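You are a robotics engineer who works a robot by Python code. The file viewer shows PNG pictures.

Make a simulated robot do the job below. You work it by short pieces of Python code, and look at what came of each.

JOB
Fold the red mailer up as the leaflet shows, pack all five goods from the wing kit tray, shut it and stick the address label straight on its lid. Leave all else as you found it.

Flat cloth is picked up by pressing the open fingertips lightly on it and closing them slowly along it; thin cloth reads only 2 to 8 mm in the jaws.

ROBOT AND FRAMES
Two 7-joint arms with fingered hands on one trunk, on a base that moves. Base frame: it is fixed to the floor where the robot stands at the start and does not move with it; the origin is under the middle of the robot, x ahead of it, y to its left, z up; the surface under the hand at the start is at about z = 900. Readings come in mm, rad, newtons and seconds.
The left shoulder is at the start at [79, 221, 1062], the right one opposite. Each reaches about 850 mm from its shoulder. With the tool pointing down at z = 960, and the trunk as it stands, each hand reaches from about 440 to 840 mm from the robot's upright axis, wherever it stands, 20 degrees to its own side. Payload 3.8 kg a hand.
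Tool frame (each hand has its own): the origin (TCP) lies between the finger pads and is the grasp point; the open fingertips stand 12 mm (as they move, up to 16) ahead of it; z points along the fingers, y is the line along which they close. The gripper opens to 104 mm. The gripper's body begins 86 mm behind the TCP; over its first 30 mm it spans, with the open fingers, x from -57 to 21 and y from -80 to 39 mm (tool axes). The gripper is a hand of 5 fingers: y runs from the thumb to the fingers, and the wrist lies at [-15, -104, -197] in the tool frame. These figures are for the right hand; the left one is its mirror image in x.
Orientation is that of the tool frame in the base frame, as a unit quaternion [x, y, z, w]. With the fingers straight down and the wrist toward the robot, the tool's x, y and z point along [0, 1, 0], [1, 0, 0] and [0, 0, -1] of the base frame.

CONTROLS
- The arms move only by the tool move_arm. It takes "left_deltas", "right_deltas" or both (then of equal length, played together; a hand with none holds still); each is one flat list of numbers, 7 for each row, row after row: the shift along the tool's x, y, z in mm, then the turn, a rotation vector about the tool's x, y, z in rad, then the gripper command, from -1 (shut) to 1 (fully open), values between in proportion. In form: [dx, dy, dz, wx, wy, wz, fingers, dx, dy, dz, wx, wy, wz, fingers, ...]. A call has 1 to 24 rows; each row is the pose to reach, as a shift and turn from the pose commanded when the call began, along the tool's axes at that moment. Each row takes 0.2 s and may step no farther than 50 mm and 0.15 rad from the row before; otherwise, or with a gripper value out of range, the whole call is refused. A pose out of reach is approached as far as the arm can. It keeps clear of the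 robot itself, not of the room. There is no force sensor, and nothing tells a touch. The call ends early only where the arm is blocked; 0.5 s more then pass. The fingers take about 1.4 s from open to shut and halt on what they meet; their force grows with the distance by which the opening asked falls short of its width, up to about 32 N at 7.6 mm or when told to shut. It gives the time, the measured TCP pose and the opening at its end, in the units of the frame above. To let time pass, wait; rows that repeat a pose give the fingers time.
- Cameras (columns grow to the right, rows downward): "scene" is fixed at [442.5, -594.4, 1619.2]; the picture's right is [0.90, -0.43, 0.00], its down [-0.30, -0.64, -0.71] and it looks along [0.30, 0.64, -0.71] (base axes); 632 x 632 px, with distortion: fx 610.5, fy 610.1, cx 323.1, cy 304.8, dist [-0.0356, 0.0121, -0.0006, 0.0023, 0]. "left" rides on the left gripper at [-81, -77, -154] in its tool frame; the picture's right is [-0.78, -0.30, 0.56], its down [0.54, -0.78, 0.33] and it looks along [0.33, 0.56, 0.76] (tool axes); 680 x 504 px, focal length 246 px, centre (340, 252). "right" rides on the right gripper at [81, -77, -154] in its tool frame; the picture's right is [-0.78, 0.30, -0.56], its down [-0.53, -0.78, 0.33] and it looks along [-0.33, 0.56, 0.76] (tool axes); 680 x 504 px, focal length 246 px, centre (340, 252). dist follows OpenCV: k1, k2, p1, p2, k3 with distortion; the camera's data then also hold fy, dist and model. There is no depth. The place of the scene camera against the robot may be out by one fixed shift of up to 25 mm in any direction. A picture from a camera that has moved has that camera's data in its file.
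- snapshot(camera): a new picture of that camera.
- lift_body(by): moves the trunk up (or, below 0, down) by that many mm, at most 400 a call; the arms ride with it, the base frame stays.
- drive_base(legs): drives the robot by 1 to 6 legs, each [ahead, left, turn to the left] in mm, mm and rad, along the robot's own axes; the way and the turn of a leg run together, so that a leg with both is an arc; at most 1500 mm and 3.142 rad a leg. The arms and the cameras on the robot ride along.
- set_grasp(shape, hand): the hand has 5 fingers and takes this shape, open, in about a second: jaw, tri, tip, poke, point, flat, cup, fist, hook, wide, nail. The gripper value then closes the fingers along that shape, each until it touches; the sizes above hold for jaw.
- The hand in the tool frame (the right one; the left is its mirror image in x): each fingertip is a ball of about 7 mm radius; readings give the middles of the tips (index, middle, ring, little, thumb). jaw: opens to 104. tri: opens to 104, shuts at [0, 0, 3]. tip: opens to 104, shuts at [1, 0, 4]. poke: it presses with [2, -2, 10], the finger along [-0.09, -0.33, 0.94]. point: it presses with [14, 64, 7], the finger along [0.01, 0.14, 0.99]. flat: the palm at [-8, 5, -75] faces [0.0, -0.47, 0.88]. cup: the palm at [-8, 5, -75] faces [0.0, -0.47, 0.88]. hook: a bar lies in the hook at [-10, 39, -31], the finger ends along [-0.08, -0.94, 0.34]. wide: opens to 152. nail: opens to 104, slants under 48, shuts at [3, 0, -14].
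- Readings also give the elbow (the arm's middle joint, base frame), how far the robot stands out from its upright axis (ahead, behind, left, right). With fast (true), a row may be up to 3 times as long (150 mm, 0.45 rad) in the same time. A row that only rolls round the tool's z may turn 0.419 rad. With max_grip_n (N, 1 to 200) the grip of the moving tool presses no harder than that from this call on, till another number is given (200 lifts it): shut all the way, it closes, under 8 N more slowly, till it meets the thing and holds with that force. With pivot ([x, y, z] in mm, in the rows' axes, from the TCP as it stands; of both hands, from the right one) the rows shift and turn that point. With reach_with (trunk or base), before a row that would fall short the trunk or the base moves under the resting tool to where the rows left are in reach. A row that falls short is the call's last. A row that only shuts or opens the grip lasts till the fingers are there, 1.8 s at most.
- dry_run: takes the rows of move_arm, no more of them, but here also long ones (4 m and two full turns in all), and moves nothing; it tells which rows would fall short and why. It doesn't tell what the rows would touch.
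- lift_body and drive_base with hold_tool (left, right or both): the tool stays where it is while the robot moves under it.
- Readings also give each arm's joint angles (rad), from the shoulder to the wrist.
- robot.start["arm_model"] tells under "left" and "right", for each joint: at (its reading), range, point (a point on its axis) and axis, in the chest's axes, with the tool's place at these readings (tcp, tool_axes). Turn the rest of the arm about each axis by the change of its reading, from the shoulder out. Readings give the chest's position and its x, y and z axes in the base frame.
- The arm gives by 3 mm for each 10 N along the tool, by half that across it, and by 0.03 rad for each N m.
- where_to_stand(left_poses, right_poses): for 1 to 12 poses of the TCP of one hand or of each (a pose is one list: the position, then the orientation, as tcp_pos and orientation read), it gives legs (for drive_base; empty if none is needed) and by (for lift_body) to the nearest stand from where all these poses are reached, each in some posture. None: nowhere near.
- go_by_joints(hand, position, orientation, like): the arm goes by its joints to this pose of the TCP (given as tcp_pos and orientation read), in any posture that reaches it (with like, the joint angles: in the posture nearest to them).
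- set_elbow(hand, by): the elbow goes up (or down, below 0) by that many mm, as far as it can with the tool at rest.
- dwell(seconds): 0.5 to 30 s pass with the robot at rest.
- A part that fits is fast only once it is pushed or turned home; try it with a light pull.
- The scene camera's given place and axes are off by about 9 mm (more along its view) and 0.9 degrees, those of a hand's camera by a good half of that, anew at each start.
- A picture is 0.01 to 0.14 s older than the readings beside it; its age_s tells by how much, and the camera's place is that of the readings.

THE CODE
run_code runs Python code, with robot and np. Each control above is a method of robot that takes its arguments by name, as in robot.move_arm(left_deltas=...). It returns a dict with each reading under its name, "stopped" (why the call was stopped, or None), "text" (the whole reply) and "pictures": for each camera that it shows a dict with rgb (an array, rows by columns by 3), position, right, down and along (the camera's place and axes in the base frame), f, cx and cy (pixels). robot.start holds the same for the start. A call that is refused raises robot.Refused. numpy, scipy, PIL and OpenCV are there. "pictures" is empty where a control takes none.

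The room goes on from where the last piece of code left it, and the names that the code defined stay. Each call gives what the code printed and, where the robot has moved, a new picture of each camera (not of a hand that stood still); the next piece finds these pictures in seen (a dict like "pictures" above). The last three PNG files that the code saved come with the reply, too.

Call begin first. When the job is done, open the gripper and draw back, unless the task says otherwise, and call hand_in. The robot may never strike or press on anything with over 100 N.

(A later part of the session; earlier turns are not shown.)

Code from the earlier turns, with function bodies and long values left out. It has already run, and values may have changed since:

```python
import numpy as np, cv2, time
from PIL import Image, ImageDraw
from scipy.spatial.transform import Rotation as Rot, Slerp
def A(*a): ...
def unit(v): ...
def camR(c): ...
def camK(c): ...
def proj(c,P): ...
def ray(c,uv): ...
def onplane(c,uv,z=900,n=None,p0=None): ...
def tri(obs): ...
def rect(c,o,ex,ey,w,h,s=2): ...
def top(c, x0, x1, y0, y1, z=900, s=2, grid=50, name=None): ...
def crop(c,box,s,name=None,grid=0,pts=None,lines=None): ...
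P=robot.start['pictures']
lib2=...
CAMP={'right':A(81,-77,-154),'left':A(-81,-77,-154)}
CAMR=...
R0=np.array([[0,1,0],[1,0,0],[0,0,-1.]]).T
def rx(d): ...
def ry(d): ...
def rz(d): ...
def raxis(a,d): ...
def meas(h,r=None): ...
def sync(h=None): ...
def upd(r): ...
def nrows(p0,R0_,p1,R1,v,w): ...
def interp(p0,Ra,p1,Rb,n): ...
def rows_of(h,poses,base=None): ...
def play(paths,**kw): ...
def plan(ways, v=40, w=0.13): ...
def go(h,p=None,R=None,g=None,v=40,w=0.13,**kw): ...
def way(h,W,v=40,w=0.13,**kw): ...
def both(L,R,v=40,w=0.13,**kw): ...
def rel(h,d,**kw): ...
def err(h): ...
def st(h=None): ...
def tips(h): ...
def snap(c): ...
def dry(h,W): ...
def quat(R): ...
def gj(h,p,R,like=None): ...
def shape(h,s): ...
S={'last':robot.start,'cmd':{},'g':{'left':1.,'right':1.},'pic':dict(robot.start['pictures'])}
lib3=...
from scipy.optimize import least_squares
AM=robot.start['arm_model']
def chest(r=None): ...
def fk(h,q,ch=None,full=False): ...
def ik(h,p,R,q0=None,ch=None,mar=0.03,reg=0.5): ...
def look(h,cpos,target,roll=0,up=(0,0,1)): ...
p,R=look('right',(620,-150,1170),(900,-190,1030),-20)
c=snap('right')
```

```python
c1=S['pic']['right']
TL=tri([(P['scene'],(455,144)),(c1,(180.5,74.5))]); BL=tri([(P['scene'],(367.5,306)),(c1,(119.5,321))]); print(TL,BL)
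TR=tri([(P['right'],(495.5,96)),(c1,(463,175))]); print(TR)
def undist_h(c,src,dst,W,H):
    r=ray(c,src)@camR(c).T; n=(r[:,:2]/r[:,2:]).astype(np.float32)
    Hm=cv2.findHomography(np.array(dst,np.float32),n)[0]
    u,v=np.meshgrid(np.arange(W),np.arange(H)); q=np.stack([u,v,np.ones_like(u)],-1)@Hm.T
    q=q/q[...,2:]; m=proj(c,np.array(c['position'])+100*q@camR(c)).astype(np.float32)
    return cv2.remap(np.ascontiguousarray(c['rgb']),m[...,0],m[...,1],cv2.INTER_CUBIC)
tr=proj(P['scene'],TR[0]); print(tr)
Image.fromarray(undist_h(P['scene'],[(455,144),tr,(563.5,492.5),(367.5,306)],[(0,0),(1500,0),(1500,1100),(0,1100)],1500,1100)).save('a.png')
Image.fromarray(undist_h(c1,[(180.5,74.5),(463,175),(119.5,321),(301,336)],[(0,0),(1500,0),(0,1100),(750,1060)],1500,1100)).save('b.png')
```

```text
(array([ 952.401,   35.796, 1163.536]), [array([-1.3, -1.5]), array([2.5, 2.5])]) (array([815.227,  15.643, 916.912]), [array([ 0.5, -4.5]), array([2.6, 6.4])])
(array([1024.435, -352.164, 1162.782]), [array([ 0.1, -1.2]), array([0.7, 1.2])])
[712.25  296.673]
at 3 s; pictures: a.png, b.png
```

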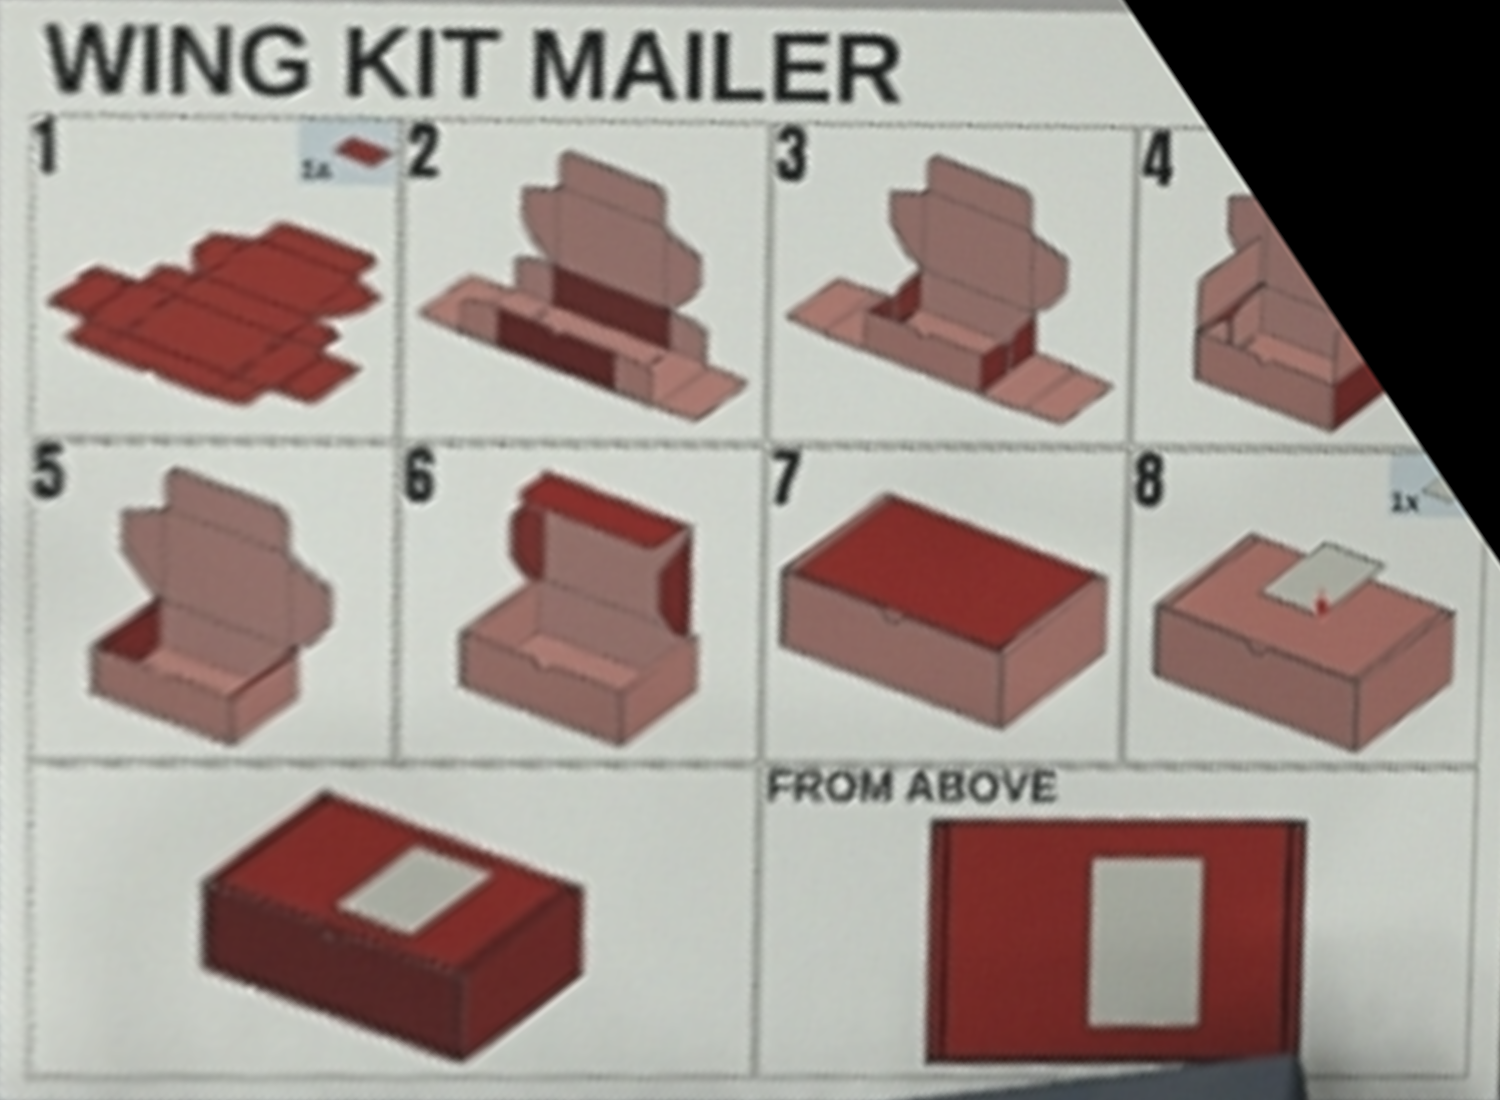

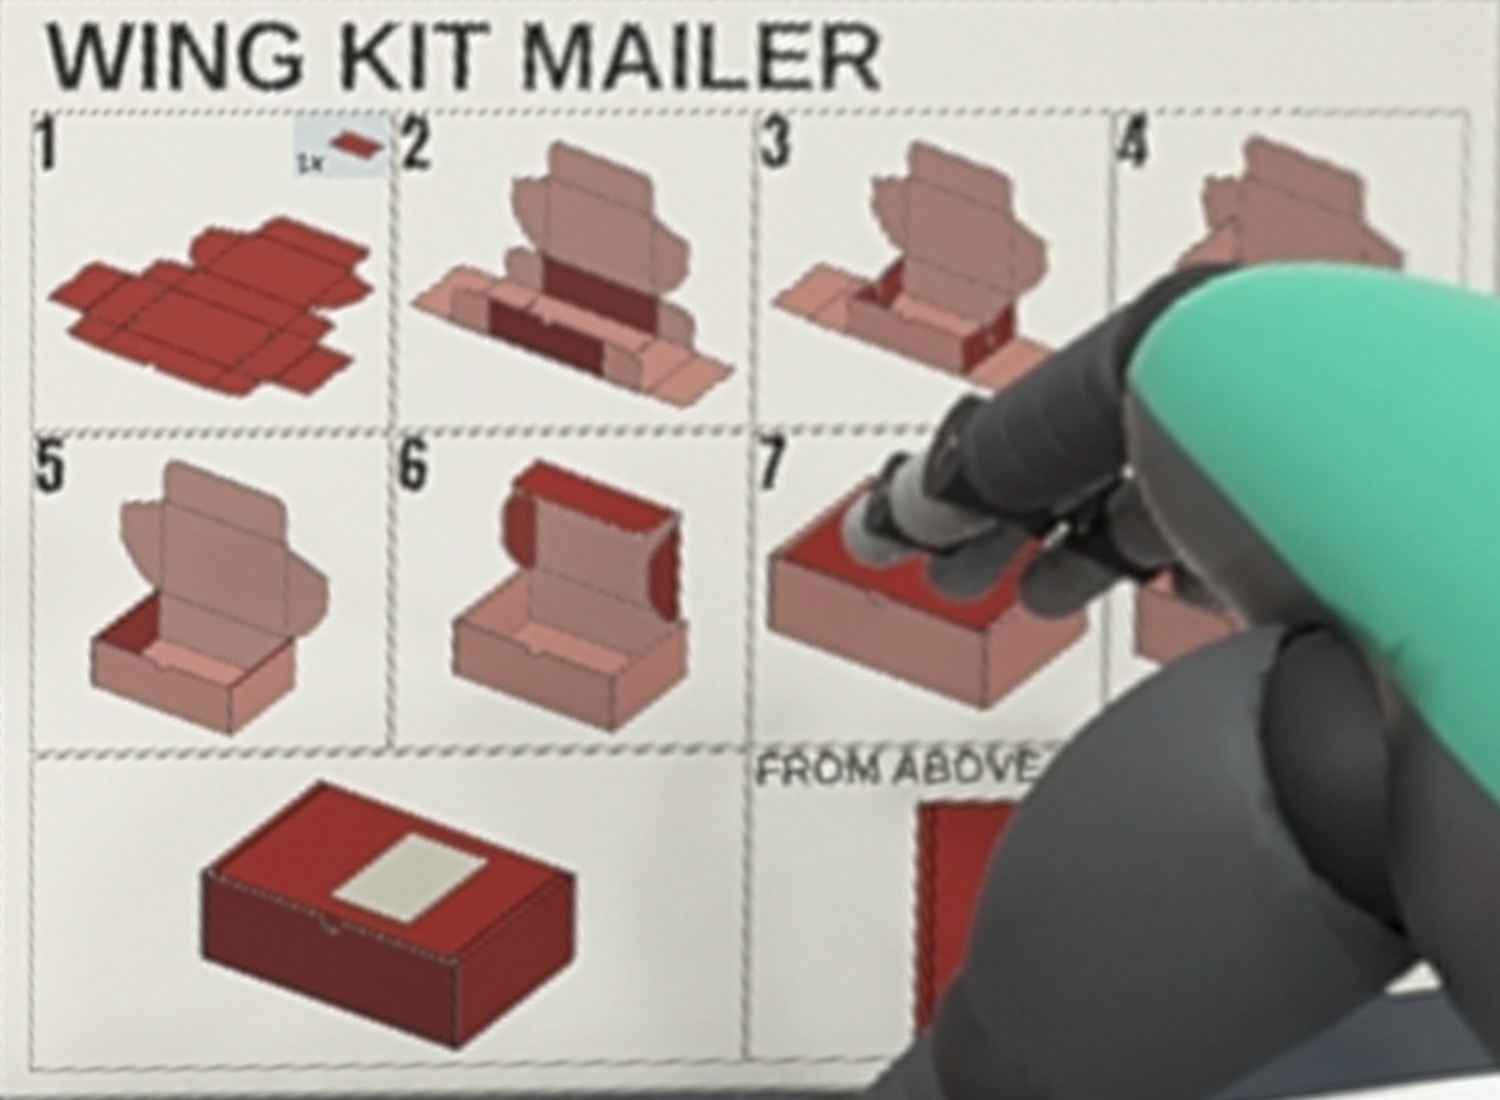

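```python
CAL=[('scene',P['scene'],None),('left',P['left'],meas('left',robot.start)),('right',P['right'],meas('right',robot.start))]
Rn=ry(-25)@R0
print(Rn[:,2],Rn[:,1])
both([((480,200,1120),Rn)],[((520,-190,1120),Rn)])
r=upd(robot.drive_base(legs=[[30,195,0.127]])); print(r['text']); sync()
```

```text
[ 0.423  0.    -0.906] [0.906 0.    0.423]
time_s: 7.5
left_tcp_pos: [469.3, 454.8, 1121.5]
left_orientation: [0.645, 0.733, 0.162, 0.142]
left_width: 103.6
left_shape: jaw
left_fingertips: [[-5.3, 57.0, 2.7], [11.0, 59.0, 3.1], [27.2, 59.1, -0.4], [42.6, 57.3, -19.0], [0.1, -58.8, 1.8]]
left_joint angles: [1.763, 1.145, -0.771, 2.351, 1.096, -1.642, 1.011]
left_elbow: [176.4, 700.6, 1077.0]
right_tcp_pos: [558.3, 73.4, 1120.2]
right_orientation: [0.645, 0.733, 0.164, 0.141]
right_width: 103.5
right_shape: jaw
right_fingertips: [[6.4, 57.6, 2.5], [-11.3, 58.7, 4.5], [-28.1, 59.6, -0.2], [-42.9, 57.0, -19.1], [-0.6, -58.6, 1.8]]
right_joint angles: [1.735, 1.035, -0.805, 2.238, -2.15, 1.63, -2.175]
right_elbow: [320.4, -229.2, 1071.5]
trunk travel left (down, up): [-151.0, 305.0]
robot x, y, heading: [16.1, 194.8, 0.126]
stands out: [585.0, 350.0, 552.0, 538.0]
chest position: [58.7, 202.1, 1073.0]
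chest axes: [[0.9627, 0.1232, -0.2408], [-0.1268, 0.9919, 0.0007], [0.239, 0.0298, 0.9706]]
at 8 s; pictures: scene, right, left
```

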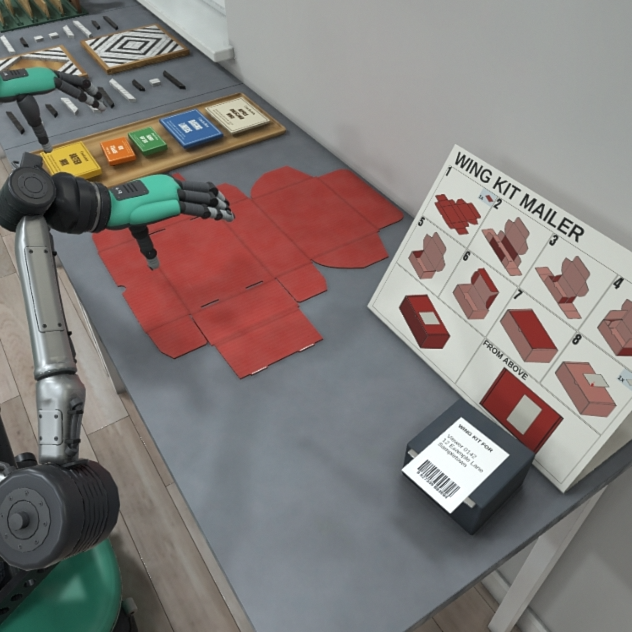

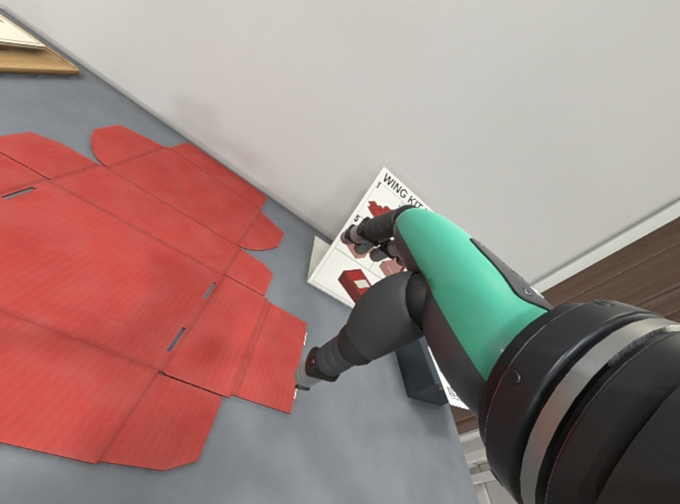

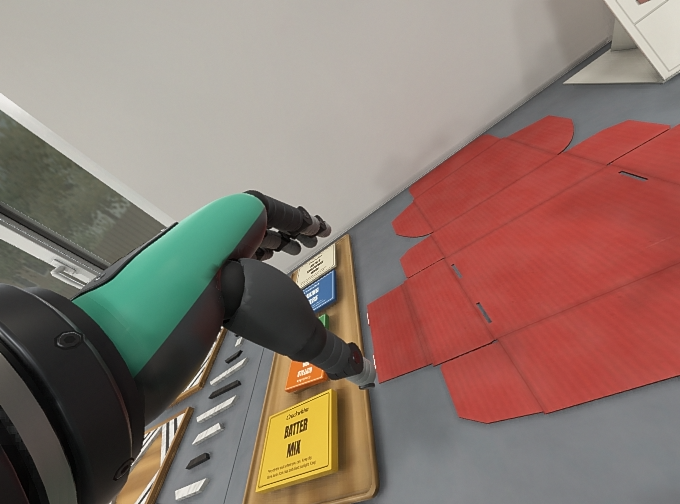

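```python
H=rz(7.25)
def Wp(u,v,z): return A(610,268,0)+H@A(u,v,z)
def calshot(h):
    robot.dwell(seconds=0.5)
    c=snap(h); CAL.append((h,c,meas(h))); return c
calshot('left'); calshot('right')
go('left',Wp(-150,300,1150),H@Rn)
for u,v,z,pit,yaw,rol in [(-20,-120,1150,-10,0,0),(60,-60,1060,-15,0,0),(40,-150,1080,-25,30,0),(120,-30,1150,-20,20,-15),(-20,-200,1030,-20,10,10),(80,-180,1100,-10,45,0)]:
    go('right',Wp(u,v,z),H@rz(yaw)@rx(rol)@ry(pit)@R0); st('right'); calshot('right')
go('right',Wp(-150,-300,1150),H@Rn)
for u,v,z,pit,yaw,rol in [(-20,-120,1150,-10,0,0),(60,-60,1060,-15,0,0),(40,-150,1080,-25,30,0),(120,-30,1150,-20,20,-15),(-20,-200,1030,-20,10,10),(80,-180,1100,-10,45,0)]:
    go('left',Wp(u,-v,z),H@rz(-yaw)@rx(-rol)@ry(pit)@R0); st('left'); calshot('left')
go('left',Wp(-150,300,1150),H@Rn)
CAL.append(('scene',snap('scene'),None))
def sheet(ims,n,name,s=1):
    ims=[np.array(i) for i in ims]; h=max(i.shape[0] for i in ims); w=max(i.shape[1] for i in ims)
    M=np.zeros((h*((len(ims)+n-1)//n),w*n,3),np.uint8)
    for k,i in enumerate(ims): M[k//n*h:k//n*h+i.shape[0],k%n*w:k%n*w+i.shape[1]]=i[...,:3]
    im=Image.fromarray(M); im=im.resize((int(im.width*s),int(im.height*s)),Image.LANCZOS); im.save(name)
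sheet([c['rgb'] for h,c,_ in CAL[5:11]],3,'a.png',0.9); sheet([c['rgb'] for h,c,_ in CAL[11:17]],3,'b.png',0.9)
```

```text
right jaw p [ 604.1  147.4 1147.2] err [-1.2  1.  -2.8] [-0.5  0.2  0.1] w 103.5 q [ 1.95  0.6  -0.94  1.71 -2.1   1.81 -2.28] elb [ 388. -125. 1114.]
right jaw p [ 677.7  216.  1058.1] err [ 0.6 -0.1 -1.9] [-0.1 -0.2  0.2] w 103.5 q [ 1.82  0.48 -1.12  1.6  -2.35  1.54 -2.2 ] elb [ 409.  -88. 1078.]
right jaw p [ 667.9  124.8 1080.9] err [-0.7  0.6  0.9] [-0.3 -0.   0.2] w 103.6 q [ 1.63  0.92 -0.89  1.77 -1.87  1.07 -2.87] elb [ 345. -204. 1046.]
right jaw p [ 731.9  253.9 1151.4] err [-0.9  0.5  1.4] [-0.4  0.2 -0.2] w 103.6 q [ 2.02  0.27 -1.13  1.16 -2.22  1.3  -2.8 ] elb [ 410.  -32. 1135.]
right jaw p [ 612.7   68.3 1031.1] err [-2.7  1.2  1.1] [ 0.  -0.4 -0.1] w 103.6 q [ 1.48  1.2  -0.86  2.1  -2.02  1.13 -2.32] elb [ 282. -258. 1044.]
right jaw p [ 673.1   84.8 1072.2] err [-39.  -14.7 -27.8] [  5.3  -1.1 -14. ] w 103.6 q [ 1.73  0.9  -0.95  1.58 -1.68  1.23 -3.02] elb [ 350. -201. 1063.]
left jaw p [ 574.9  381.8 1148.8] err [-0.1 -2.7 -1.2] [-0.2  0.2  0.1] w 103.6 q [ 1.96  0.58 -0.96  1.7   1.04 -1.81  0.88] elb [ 300.  594. 1119.]
left jaw p [ 662.5  336.3 1060.8] err [0.6 1.2 0.8] [-0.1  0.1  0.1] w 103.6 q [ 1.82  0.46 -1.12  1.58  0.79 -1.54  0.95] elb [ 327.  566. 1081.]
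left jaw p [ 630.3  423.4 1080.8] err [-0.5  1.6  0.8] [-0.2 -0.3 -0. ] w 103.6 q [ 1.62  0.9  -0.88  1.77  1.25 -1.07  0.29] elb [ 241.  663. 1044.]
left jaw p [ 724.8  310.7 1150.3] err [-0.5 -2.2  0.3] [0.2 0.1 0.2] w 103.6 q [ 2.    0.25 -1.12  1.15  0.89 -1.3   0.35] elb [ 341.  508. 1136.]
left jaw p [ 563.6  466.1 1029.1] err [-1.3  2.2 -0.9] [ 0.1  0.1 -0. ] w 103.6 q [ 1.49  1.18 -0.88  2.1   1.11 -1.13  0.83] elb [ 162.  700. 1044.]
left jaw p [ 667.   455.1 1098.8] err [ 0.4 -1.6 -1.2] [-0.2  0.3 -0.4] w 103.6 q [ 1.84  0.6  -0.89  1.12  1.52 -1.42 -0.3 ] elb [ 301.  602. 1090.]
at 40 s; pictures: scene, right, left, a.png, b.png
```

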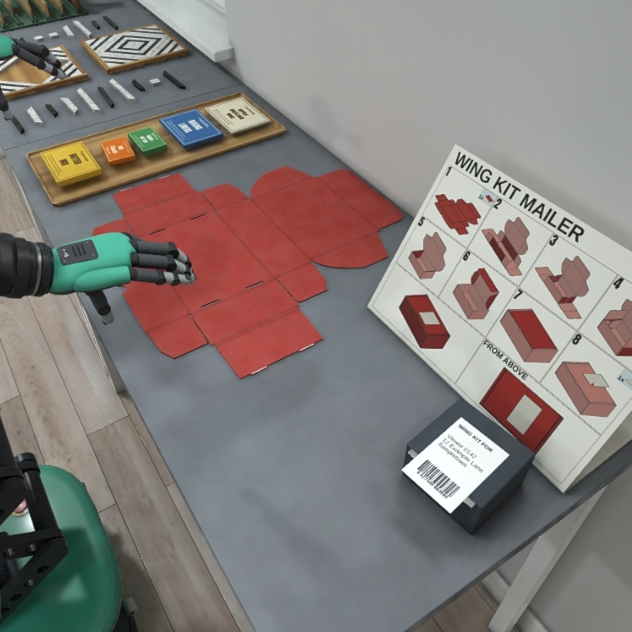

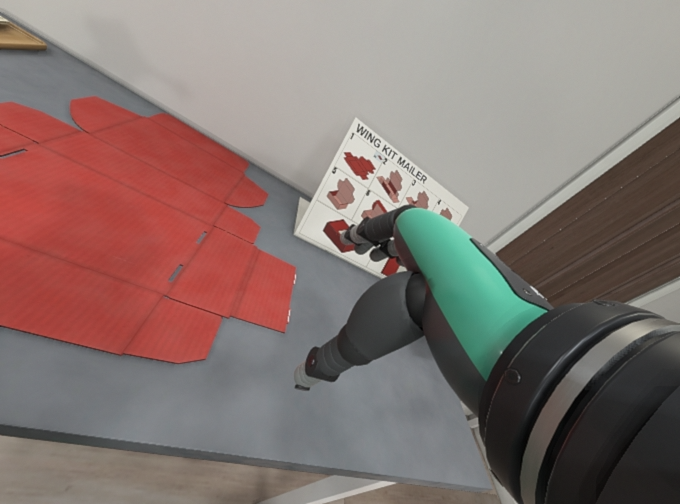

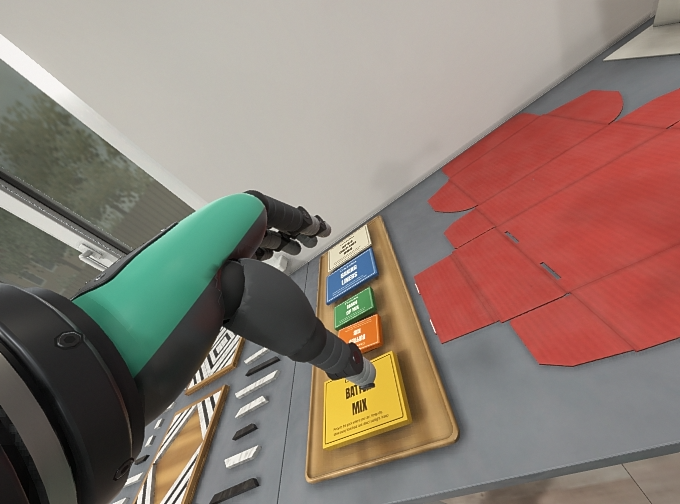

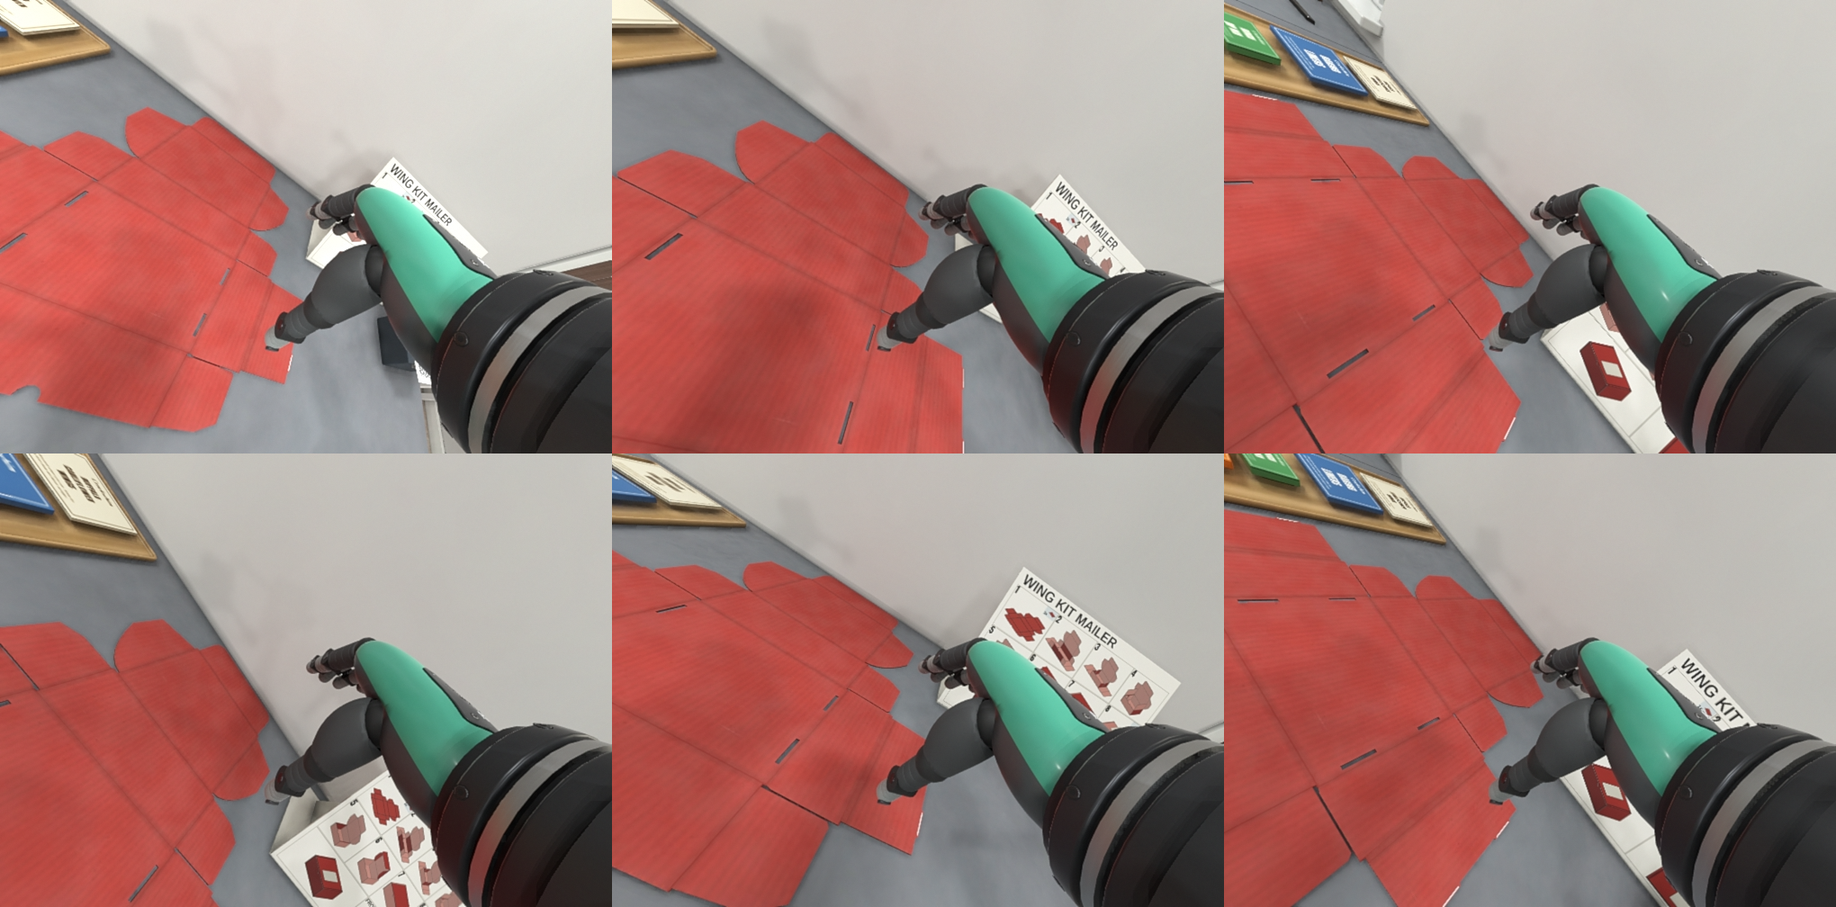

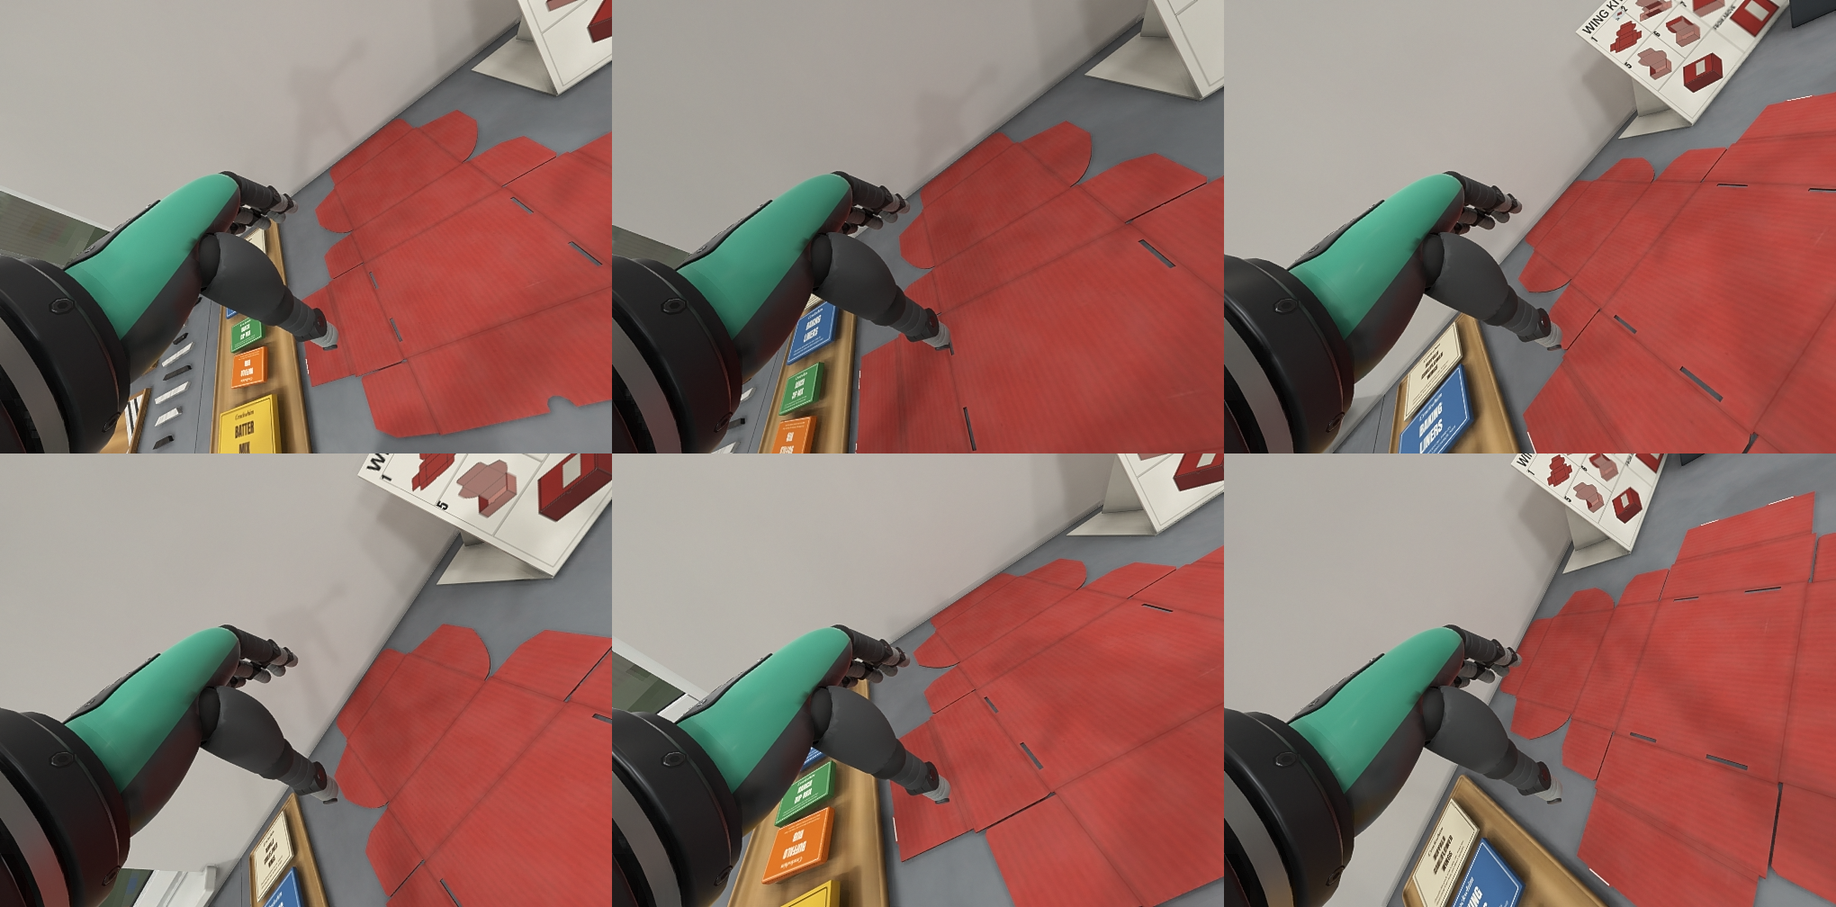

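```python
st(); print(Wp(-150,-300,1150)); sync()
def topW(c,u0,u1,v0,v1,z,s=2,grid=20):
    im=Image.fromarray(rect(c,Wp(u1,v1,z),H@A(0,-1,0),H@A(-1,0,0),v1-v0,u1-u0,s)); d=ImageDraw.Draw(im,'RGBA')
    for x in range(int(np.ceil(u0/grid))*grid,int(u1)+1,grid):
        d.line([(0,(u1-x)*s),(im.width,(u1-x)*s)],fill=(255,255,0,50)); d.text((2,(u1-x)*s),str(x),fill=(255,255,0,255))
    for y in range(int(np.ceil(v0/grid))*grid,int(v1)+1,grid):
        d.line([((v1-y)*s,0),((v1-y)*s,im.height)],fill=(255,255,0,50)); d.text(((v1-y)*s+2,2),str(y),fill=(0,255,255,255))
    return im
topW(CAL[3][1],-200,420,-320,320,905).save('a.png'); topW(CAL[4][1],-200,420,-320,320,905).save('b.png')
for h,c,m in CAL:
    if m is not None: print(h, m[1].T@(c['position']-m[0]), np.degrees(Rot.from_matrix((camR(c)@m[1])@CAMR[h].T).as_rotvec()))
```

```text
left jaw p [ 423.2  549.3 1150.5] err [-0.1  2.6  0.5] [-0.1  0.2  0.1] w 103.6 q [ 1.72  1.57 -0.62  2.31  1.42 -1.41  0.75] elb [  50.  718. 1087.]
right jaw p [ 478.9   10.1 1100.7] err [-20.2  58.6 -49.3] [ 4.2  1.5 -5.2] w 103.6 q [ 1.77  1.49 -0.75  2.51 -1.87  1.5  -2.03] elb [ 203. -292. 1086.]
[ 499.059  -48.531 1150.   ]
left [ -84.2    -76.534 -153.184] [-0.  0. -0.]
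right [  80.809  -77.225 -155.382] [ 0. -0.  0.]
left [ -81.362  -77.473 -152.306] [-0.069 -0.143 -0.049]
right [  83.019  -76.285 -155.783] [-0.004  0.15   0.18 ]
right [  81.641  -77.818 -155.435] [-0.325  0.048 -0.026]
right [  82.08   -77.841 -156.184] [0.101 0.187 0.006]
right [  81.331  -77.223 -155.452] [ 0.109  0.099 -0.123]
right [  81.624  -76.89  -153.847] [-0.124 -0.112 -0.121]
right [  81.536  -75.225 -155.188] [0.301 0.288 0.261]
right [  84.042  -74.855 -156.217] [0.047 0.249 0.094]
left [ -80.367  -78.131 -153.331] [-0.109 -0.011  0.009]
left [ -80.647  -78.053 -152.182] [ 0.029  0.002 -0.002]
left [ -81.51   -75.353 -151.473] [ 0.271 -0.148 -0.018]
left [ -82.026  -78.228 -153.562] [-0.096 -0.086  0.032]
left [ -82.535  -76.897 -152.218] [ 0.037 -0.065  0.197]
left [ -83.683  -78.499 -151.651] [0.038 0.407 0.131]
at 40 s; pictures: a.png, b.png
```

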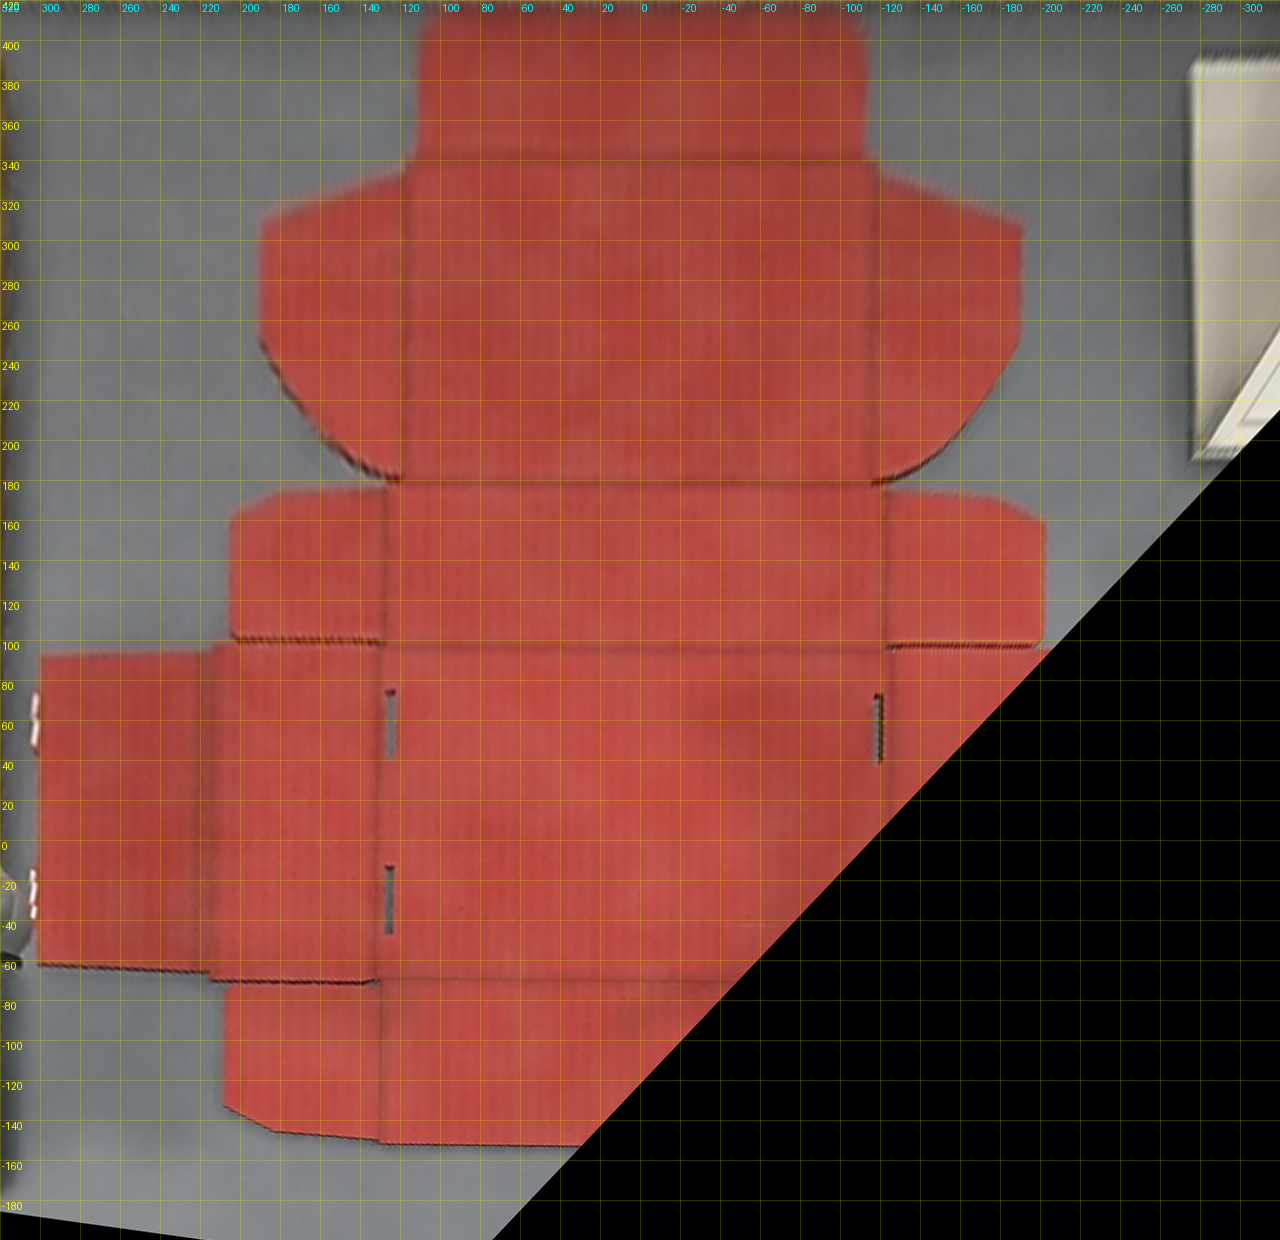

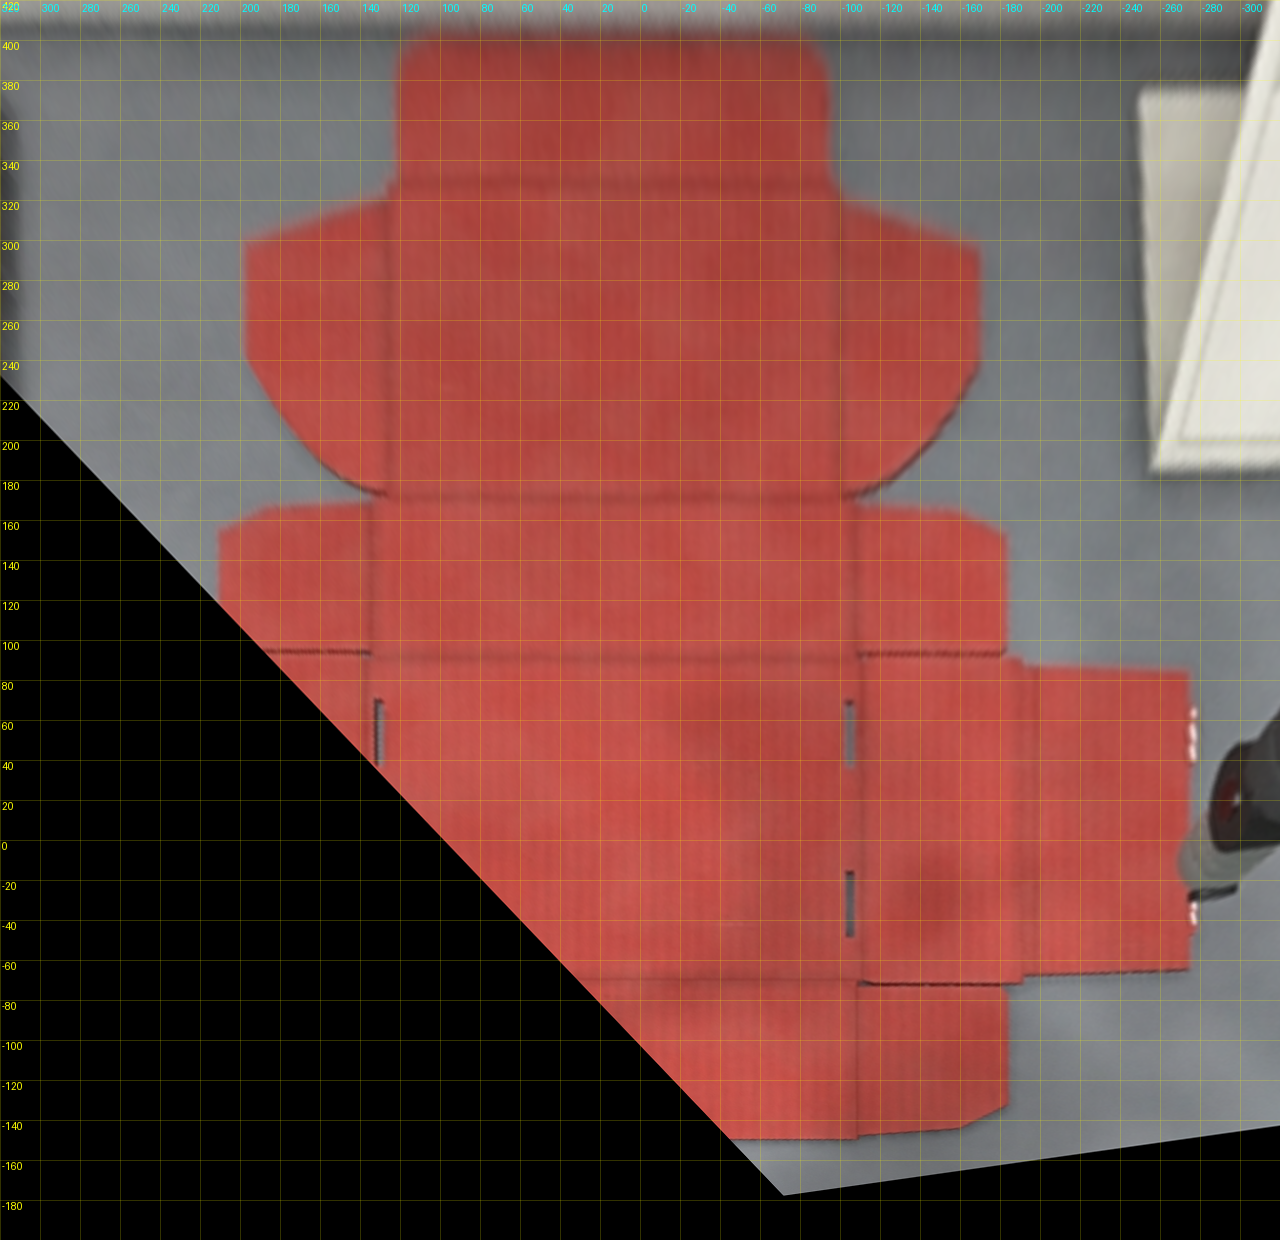

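```python
def redness(img):
    f=img.astype(np.float32); return (f[...,0]-0.5*(f[...,1]+f[...,2]))/(f.sum(-1)/3+20)
def edgepts(c,step=3):
    r=cv2.GaussianBlur(redness(c['rgb']),(0,0),0.6); m=(r>0.45).astype(np.uint8)
    n,l,s,_=cv2.connectedComponentsWithStats(m); k=1+np.argmax(s[1:,4]); m=(l==k).astype(np.uint8)
    m=cv2.morphologyEx(m,cv2.MORPH_CLOSE,np.ones((3,3),np.uint8))
    cs=max(cv2.findContours(m,cv2.RETR_EXTERNAL,cv2.CHAIN_APPROX_NONE)[0],key=len)[:,0].astype(float)
    t=np.roll(cs,-3,0)-np.roll(cs,3,0); t/=np.linalg.norm(t,axis=1,keepdims=True)+1e-9; nn=np.c_[-t[:,1],t[:,0]]
    from scipy.ndimage import map_coordinates as mc
    f=c['rgb'].astype(np.float32); d=f[...,0]-0.5*(f[...,1]+f[...,2]); g=f.mean(-1)
    out=[]; ss=np.linspace(-4,4,33)
    for p,n_ in zip(cs[::step],nn[::step]):
        if min(p)<5 or p[0]>m.shape[1]-6 or p[1]>m.shape[0]-6: continue
        q=p+ss[:,None]*n_; v=mc(d,[q[:,1],q[:,0]],order=1); gg=mc(g,[q[:,1],q[:,0]],order=1)
        if v[0]<v[-1]: v=v[::-1]; q=q[::-1]; gg=gg[::-1]
        if v[0]<60 or abs(v[-1]+6)>14 or not 75<gg[-1]<150: continue
        th=(v[:4].mean()+v[-4:].mean())/2; i=np.argmax(v<th)
        if i==0: continue
        a=(v[i-1]-th)/(v[i-1]-v[i]); out.append(q[i-1]+a*(q[i]-q[i-1]))
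    return np.array(out)
EP=[edgepts(c) for h,c,m in CAL]; print([len(e) for e in EP])
half0=np.array([(-160,0),(-160,122),(-154,174),(-142,198),(-82,198),(-81,203),(-77,203),(-75,287),(75,287),(77,203),(81,203),(83,198),(144,198),(156,174),(160,122),(163,125),(170,140),(195,165),(230,186),(288,186),(312,115),(318,110),(378,110),(390,105),(395,93),(395,0)],float)
def corr(h,c,x):
    c=dict(c); C=camR(c); dR=Rot.from_rotvec(x[:3]/1000).as_matrix(); C2=dR@C
    c['position']=np.array(c['position'])+C.T@x[3:6]; c['right'],c['down'],c['along']=C2; return c
IDX={'scene':0,'left':6,'right':12}
def unpack(x):
    half=half0+x[23:].reshape(-1,2); half[0,1]=0; half[-1,1]=0
    poly=np.r_[half,half[::-1][1:-1]*[1,-1]]; return poly,A(x[18],x[19],x[20]),x[21],x[22]
def res(x,ret=False):
    poly,o,yaw,th=unpack(x); Hh=rz(yaw); out=[]
    a=np.c_[poly,np.zeros(len(poly))]@Hh.T+o; b=np.roll(a,-1,0); t=b-a; nrm=np.c_[-t[:,1],t[:,0],0*t[:,0]]
    for (h,c,m),E in zip(CAL,EP):
        cc=corr(h,c,x[IDX[h]:IDX[h]+6]); face=((cc['position']-(a+b)/2)*nrm).sum(1)>0
        dz=np.where(face,-th,0)[:,None]*A(0,0,1)
        r=ray(cc,E)@camR(cc).T; e=r[:,:2]/r[:,2:]*cc['f']
        def pp(X):
            Q=(X-cc['position'])@camR(cc).T; return Q[:,:2]/np.maximum(Q[:,2:],5)*cc['f']
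        pa=pp(a+dz); pb=pp(b+dz); d=pb-pa; L=(d*d).sum(1)+1e-9
        s=np.clip(((e[:,None]-pa)*d).sum(-1)/L,0,1); D=e[:,None]-pa-s[...,None]*d; dist=np.linalg.norm(D,axis=-1); k=dist.argmin(1); i=np.arange(len(e))
        out.append(dist[i,k]*np.sign(D[i,k,0]*d[k,1]-D[i,k,1]*d[k,0]))
    if ret: return out
    pri=np.r_[x[:3]/15,x[3:6]/15,x[6:9]/8,x[9:12]/4,x[12:15]/8,x[15:18]/4]*0.7
    return np.r_[np.concatenate(out),pri,x[23:]/8]
x=np.zeros(23+half0.size); x[18:21]=Wp(10,8,905); x[21]=7.25; x[22]=1
t0=time.time()
for fs in [5,1]:
    s=least_squares(res,x,loss='soft_l1' if fs>1 else 'cauchy',f_scale=fs,max_nfev=12,x_scale='jac'); x=s.x
    print(time.time()-t0,x[:23],[round(float(np.median(abs(r))),2) for r in res(x,True)])
print(unpack(x)[0][:26])
```

```text
[243, 183, 150, 256, 274, 234, 227, 185, 202, 287, 270, 312, 205, 183, 184, 264, 296, 279]
24.022765159606934 [-11.494   6.092  -9.908   9.2     2.138 -17.198   5.593  11.988   2.098   6.521   5.655   0.202   4.611   0.9     4.384   5.81    0.643  -6.716 614.644
 277.697 905.228   7.26    4.475] [0.39, 0.74, 0.41, 0.4, 0.67, 0.62, 0.41, 0.41, 0.57, 0.63, 0.37, 0.81, 0.47, 0.38, 0.75, 0.63, 0.43, 0.38]
42.788888692855835 [ -8.057  -0.702  -5.807   2.472  -2.597 -16.077   4.432   6.975   1.277   4.532   6.264   1.987   4.844  -1.379   3.885   5.086   0.442  -6.966 614.964
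 278.141 904.343   7.155   2.176] [0.14, 0.52, 0.55, 0.32, 0.48, 0.44, 0.26, 0.26, 0.44, 0.47, 0.38, 0.41, 0.36, 0.27, 0.59, 0.46, 0.21, 0.13]
[[-161.401    0.   ]
 [-161.159  110.406]
 [-155.211  175.806]
 [-143.113  200.206]
 [ -59.53   199.046]
 [ -87.723  200.916]
 [ -77.722  208.865]
 [ -74.049  293.039]
 [  76.538  293.062]
 [  79.559  210.346]
 [ 158.682   57.115]
 [ -75.336  234.759]
 [ 147.366  194.95 ]
 [ 157.536  174.105]
 [ 160.654  126.074]
 [ 177.129  134.401]
 [ 155.954  117.116]
 [ 193.961  160.988]
 [ 232.241  185.933]
 [ 290.231  186.035]
 [ 314.719  117.709]
 [ 326.066  109.816]
 [ 381.834  109.284]
 [ 383.544  107.337]
 [ 395.413   96.85 ]
 [ 395.718    0.   ]]
at 40 s; pictures: none, as the robot has not moved
```

```python
half0=np.array([(-161,0),(-161,123),(-155.5,175),(-143,200),(-83,199.5),(-82,207),(-77.5,208),(-75,293),(75,293),(77.5,208),(82,207),(83,199.5),(145,199.5),(157.5,175),(161,123),(163,122),(170,138),(194,162),(232,186),(290,186),(315,117),(320,110),(380,110),(391,106),(395.5,95),(395.5,0)],float)
NV=len(CAL); nx=23+half0.size
def vres(k,x,y,kk=None):
    h,c,m=CAL[k]; E=EN[k]
    poly,o,yaw,th=unpack(x); a=np.c_[poly,np.zeros(len(poly))]@rz(yaw).T+o; b=np.roll(a,-1,0); t=b-a; nrm=np.c_[-t[:,1],t[:,0],0*t[:,0]]
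    cc=corr(h,c,x[IDX[h]:IDX[h]+6]+y); face=((cc['position']-(a+b)/2)*nrm).sum(1)>0
    dz=np.where(face,-th,0)[:,None]*A(0,0,1); C=camR(cc)
    def pp(X):
        Q=(X-cc['position'])@C.T; return Q[:,:2]/np.maximum(Q[:,2:],5)*cc['f']
    pa=pp(a+dz); pb=pp(b+dz); d=pb-pa; L=(d*d).sum(1)+1e-9
    if kk is None:
        s=np.clip(((E[:,None]-pa)*d).sum(-1)/L,0,1); dist=np.linalg.norm(E[:,None]-pa-s[...,None]*d,axis=-1); return dist.argmin(1),dist.min(1)
    D=E-pa[kk]; return (D[:,0]*d[kk,1]-D[:,1]*d[kk,0])/np.sqrt(L[kk])
EN=[]
for (h,c,m),E in zip(CAL,EP):
    r=ray(c,E)@camR(c).T; EN.append(r[:,:2]/r[:,2:]*c['f'])
x=np.r_[x[:23],np.zeros(half0.size)]; Y=np.zeros((NV,6))
sig=np.r_[[15]*3,[15]*3,[6]*3,[3.5]*3,[6]*3,[3.5]*3,[100]*4,1,[2]*half0.size]; x0=np.r_[np.zeros(18),x[18:22],2,np.zeros(half0.size)]
for it in range(10):
    Js=[];rs=[]
    for k in range(NV):
        kk,dist=vres(k,x,Y[k]); r0=vres(k,x,Y[k],kk); w=1/np.sqrt(1+(dist/0.5)**2)/0.5*(dist<3)
        J=np.zeros((len(r0),nx+6*NV))
        for j in range(nx):
            if j<18 and not IDX[CAL[k][0]]<=j<IDX[CAL[k][0]]+6: continue
            xx=x.copy(); xx[j]+=1e-3; J[:,j]=(vres(k,xx,Y[k],kk)-r0)/1e-3
        J[:,nx+6*k:nx+6*k+6]=J[:,IDX[CAL[k][0]]:IDX[CAL[k][0]]+6]
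        Js.append(J*w[:,None]); rs.append(r0*w)
    sy=np.concatenate([[1e-3]*6 if h=='scene' else [2,2,2,.7,.7,.7] for h,_,_ in CAL])
    sg=np.r_[sig,sy]; z=np.r_[x-x0,Y.ravel()]
    J=np.vstack(Js+[np.diag(1/sg)]); r=np.concatenate(rs+[z/sg]); dx=-np.linalg.lstsq(J,r,rcond=None)[0]
    x+=dx[:nx]; Y+=dx[nx:].reshape(-1,6)
print(x[:23]); print(np.sqrt(np.diag(np.linalg.inv(J.T@J)))[:23]); print(Y.std(0)); print([round(float(np.median(vres(k,x,Y[k])[1])),2) for k in range(NV)])
print(unpack(x)[0][:26].round(1).tolist())
XC=x.copy()
```

```text
[ -3.573  -4.696  -5.202  -1.564  -8.004 -17.58    5.955   6.419   0.029   4.614   5.482   2.827   2.133  -3.386   3.022   3.565   1.638  -5.853 616.358
 278.591 903.368   7.112   0.708]
[0.597 1.193 1.053 1.53  1.208 1.492 1.194 1.135 1.074 0.818 0.875 0.962 1.17  1.122 1.084 0.974 0.818 0.874 0.849 0.678 1.155 0.08  0.176]
[0.771 0.785 1.049 0.371 0.362 0.479]
[0.09, 0.09, 0.06, 0.06, 0.07, 0.08, 0.08, 0.11, 0.08, 0.09, 0.09, 0.08, 0.07, 0.08, 0.05, 0.07, 0.1, 0.1]
[[-162.3, 0.0], [-162.2, 114.3], [-155.8, 176.6], [-144.3, 199.9], [-82.8, 199.7], [-82.6, 207.2], [-78.8, 208.2], [-75.4, 292.6], [76.1, 292.7], [78.9, 207.8], [82.5, 206.6], [83.3, 199.4], [144.5, 199.5], [157.0, 174.3], [160.3, 123.1], [164.9, 120.7], [173.8, 140.2], [193.7, 161.5], [231.2, 185.9], [289.8, 186.0], [314.4, 117.5], [324.4, 110.1], [378.4, 109.5], [388.6, 104.3], [395.6, 93.4], [395.7, 0.0]]
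at 40 s; pictures: none, as the robot has not moved
```

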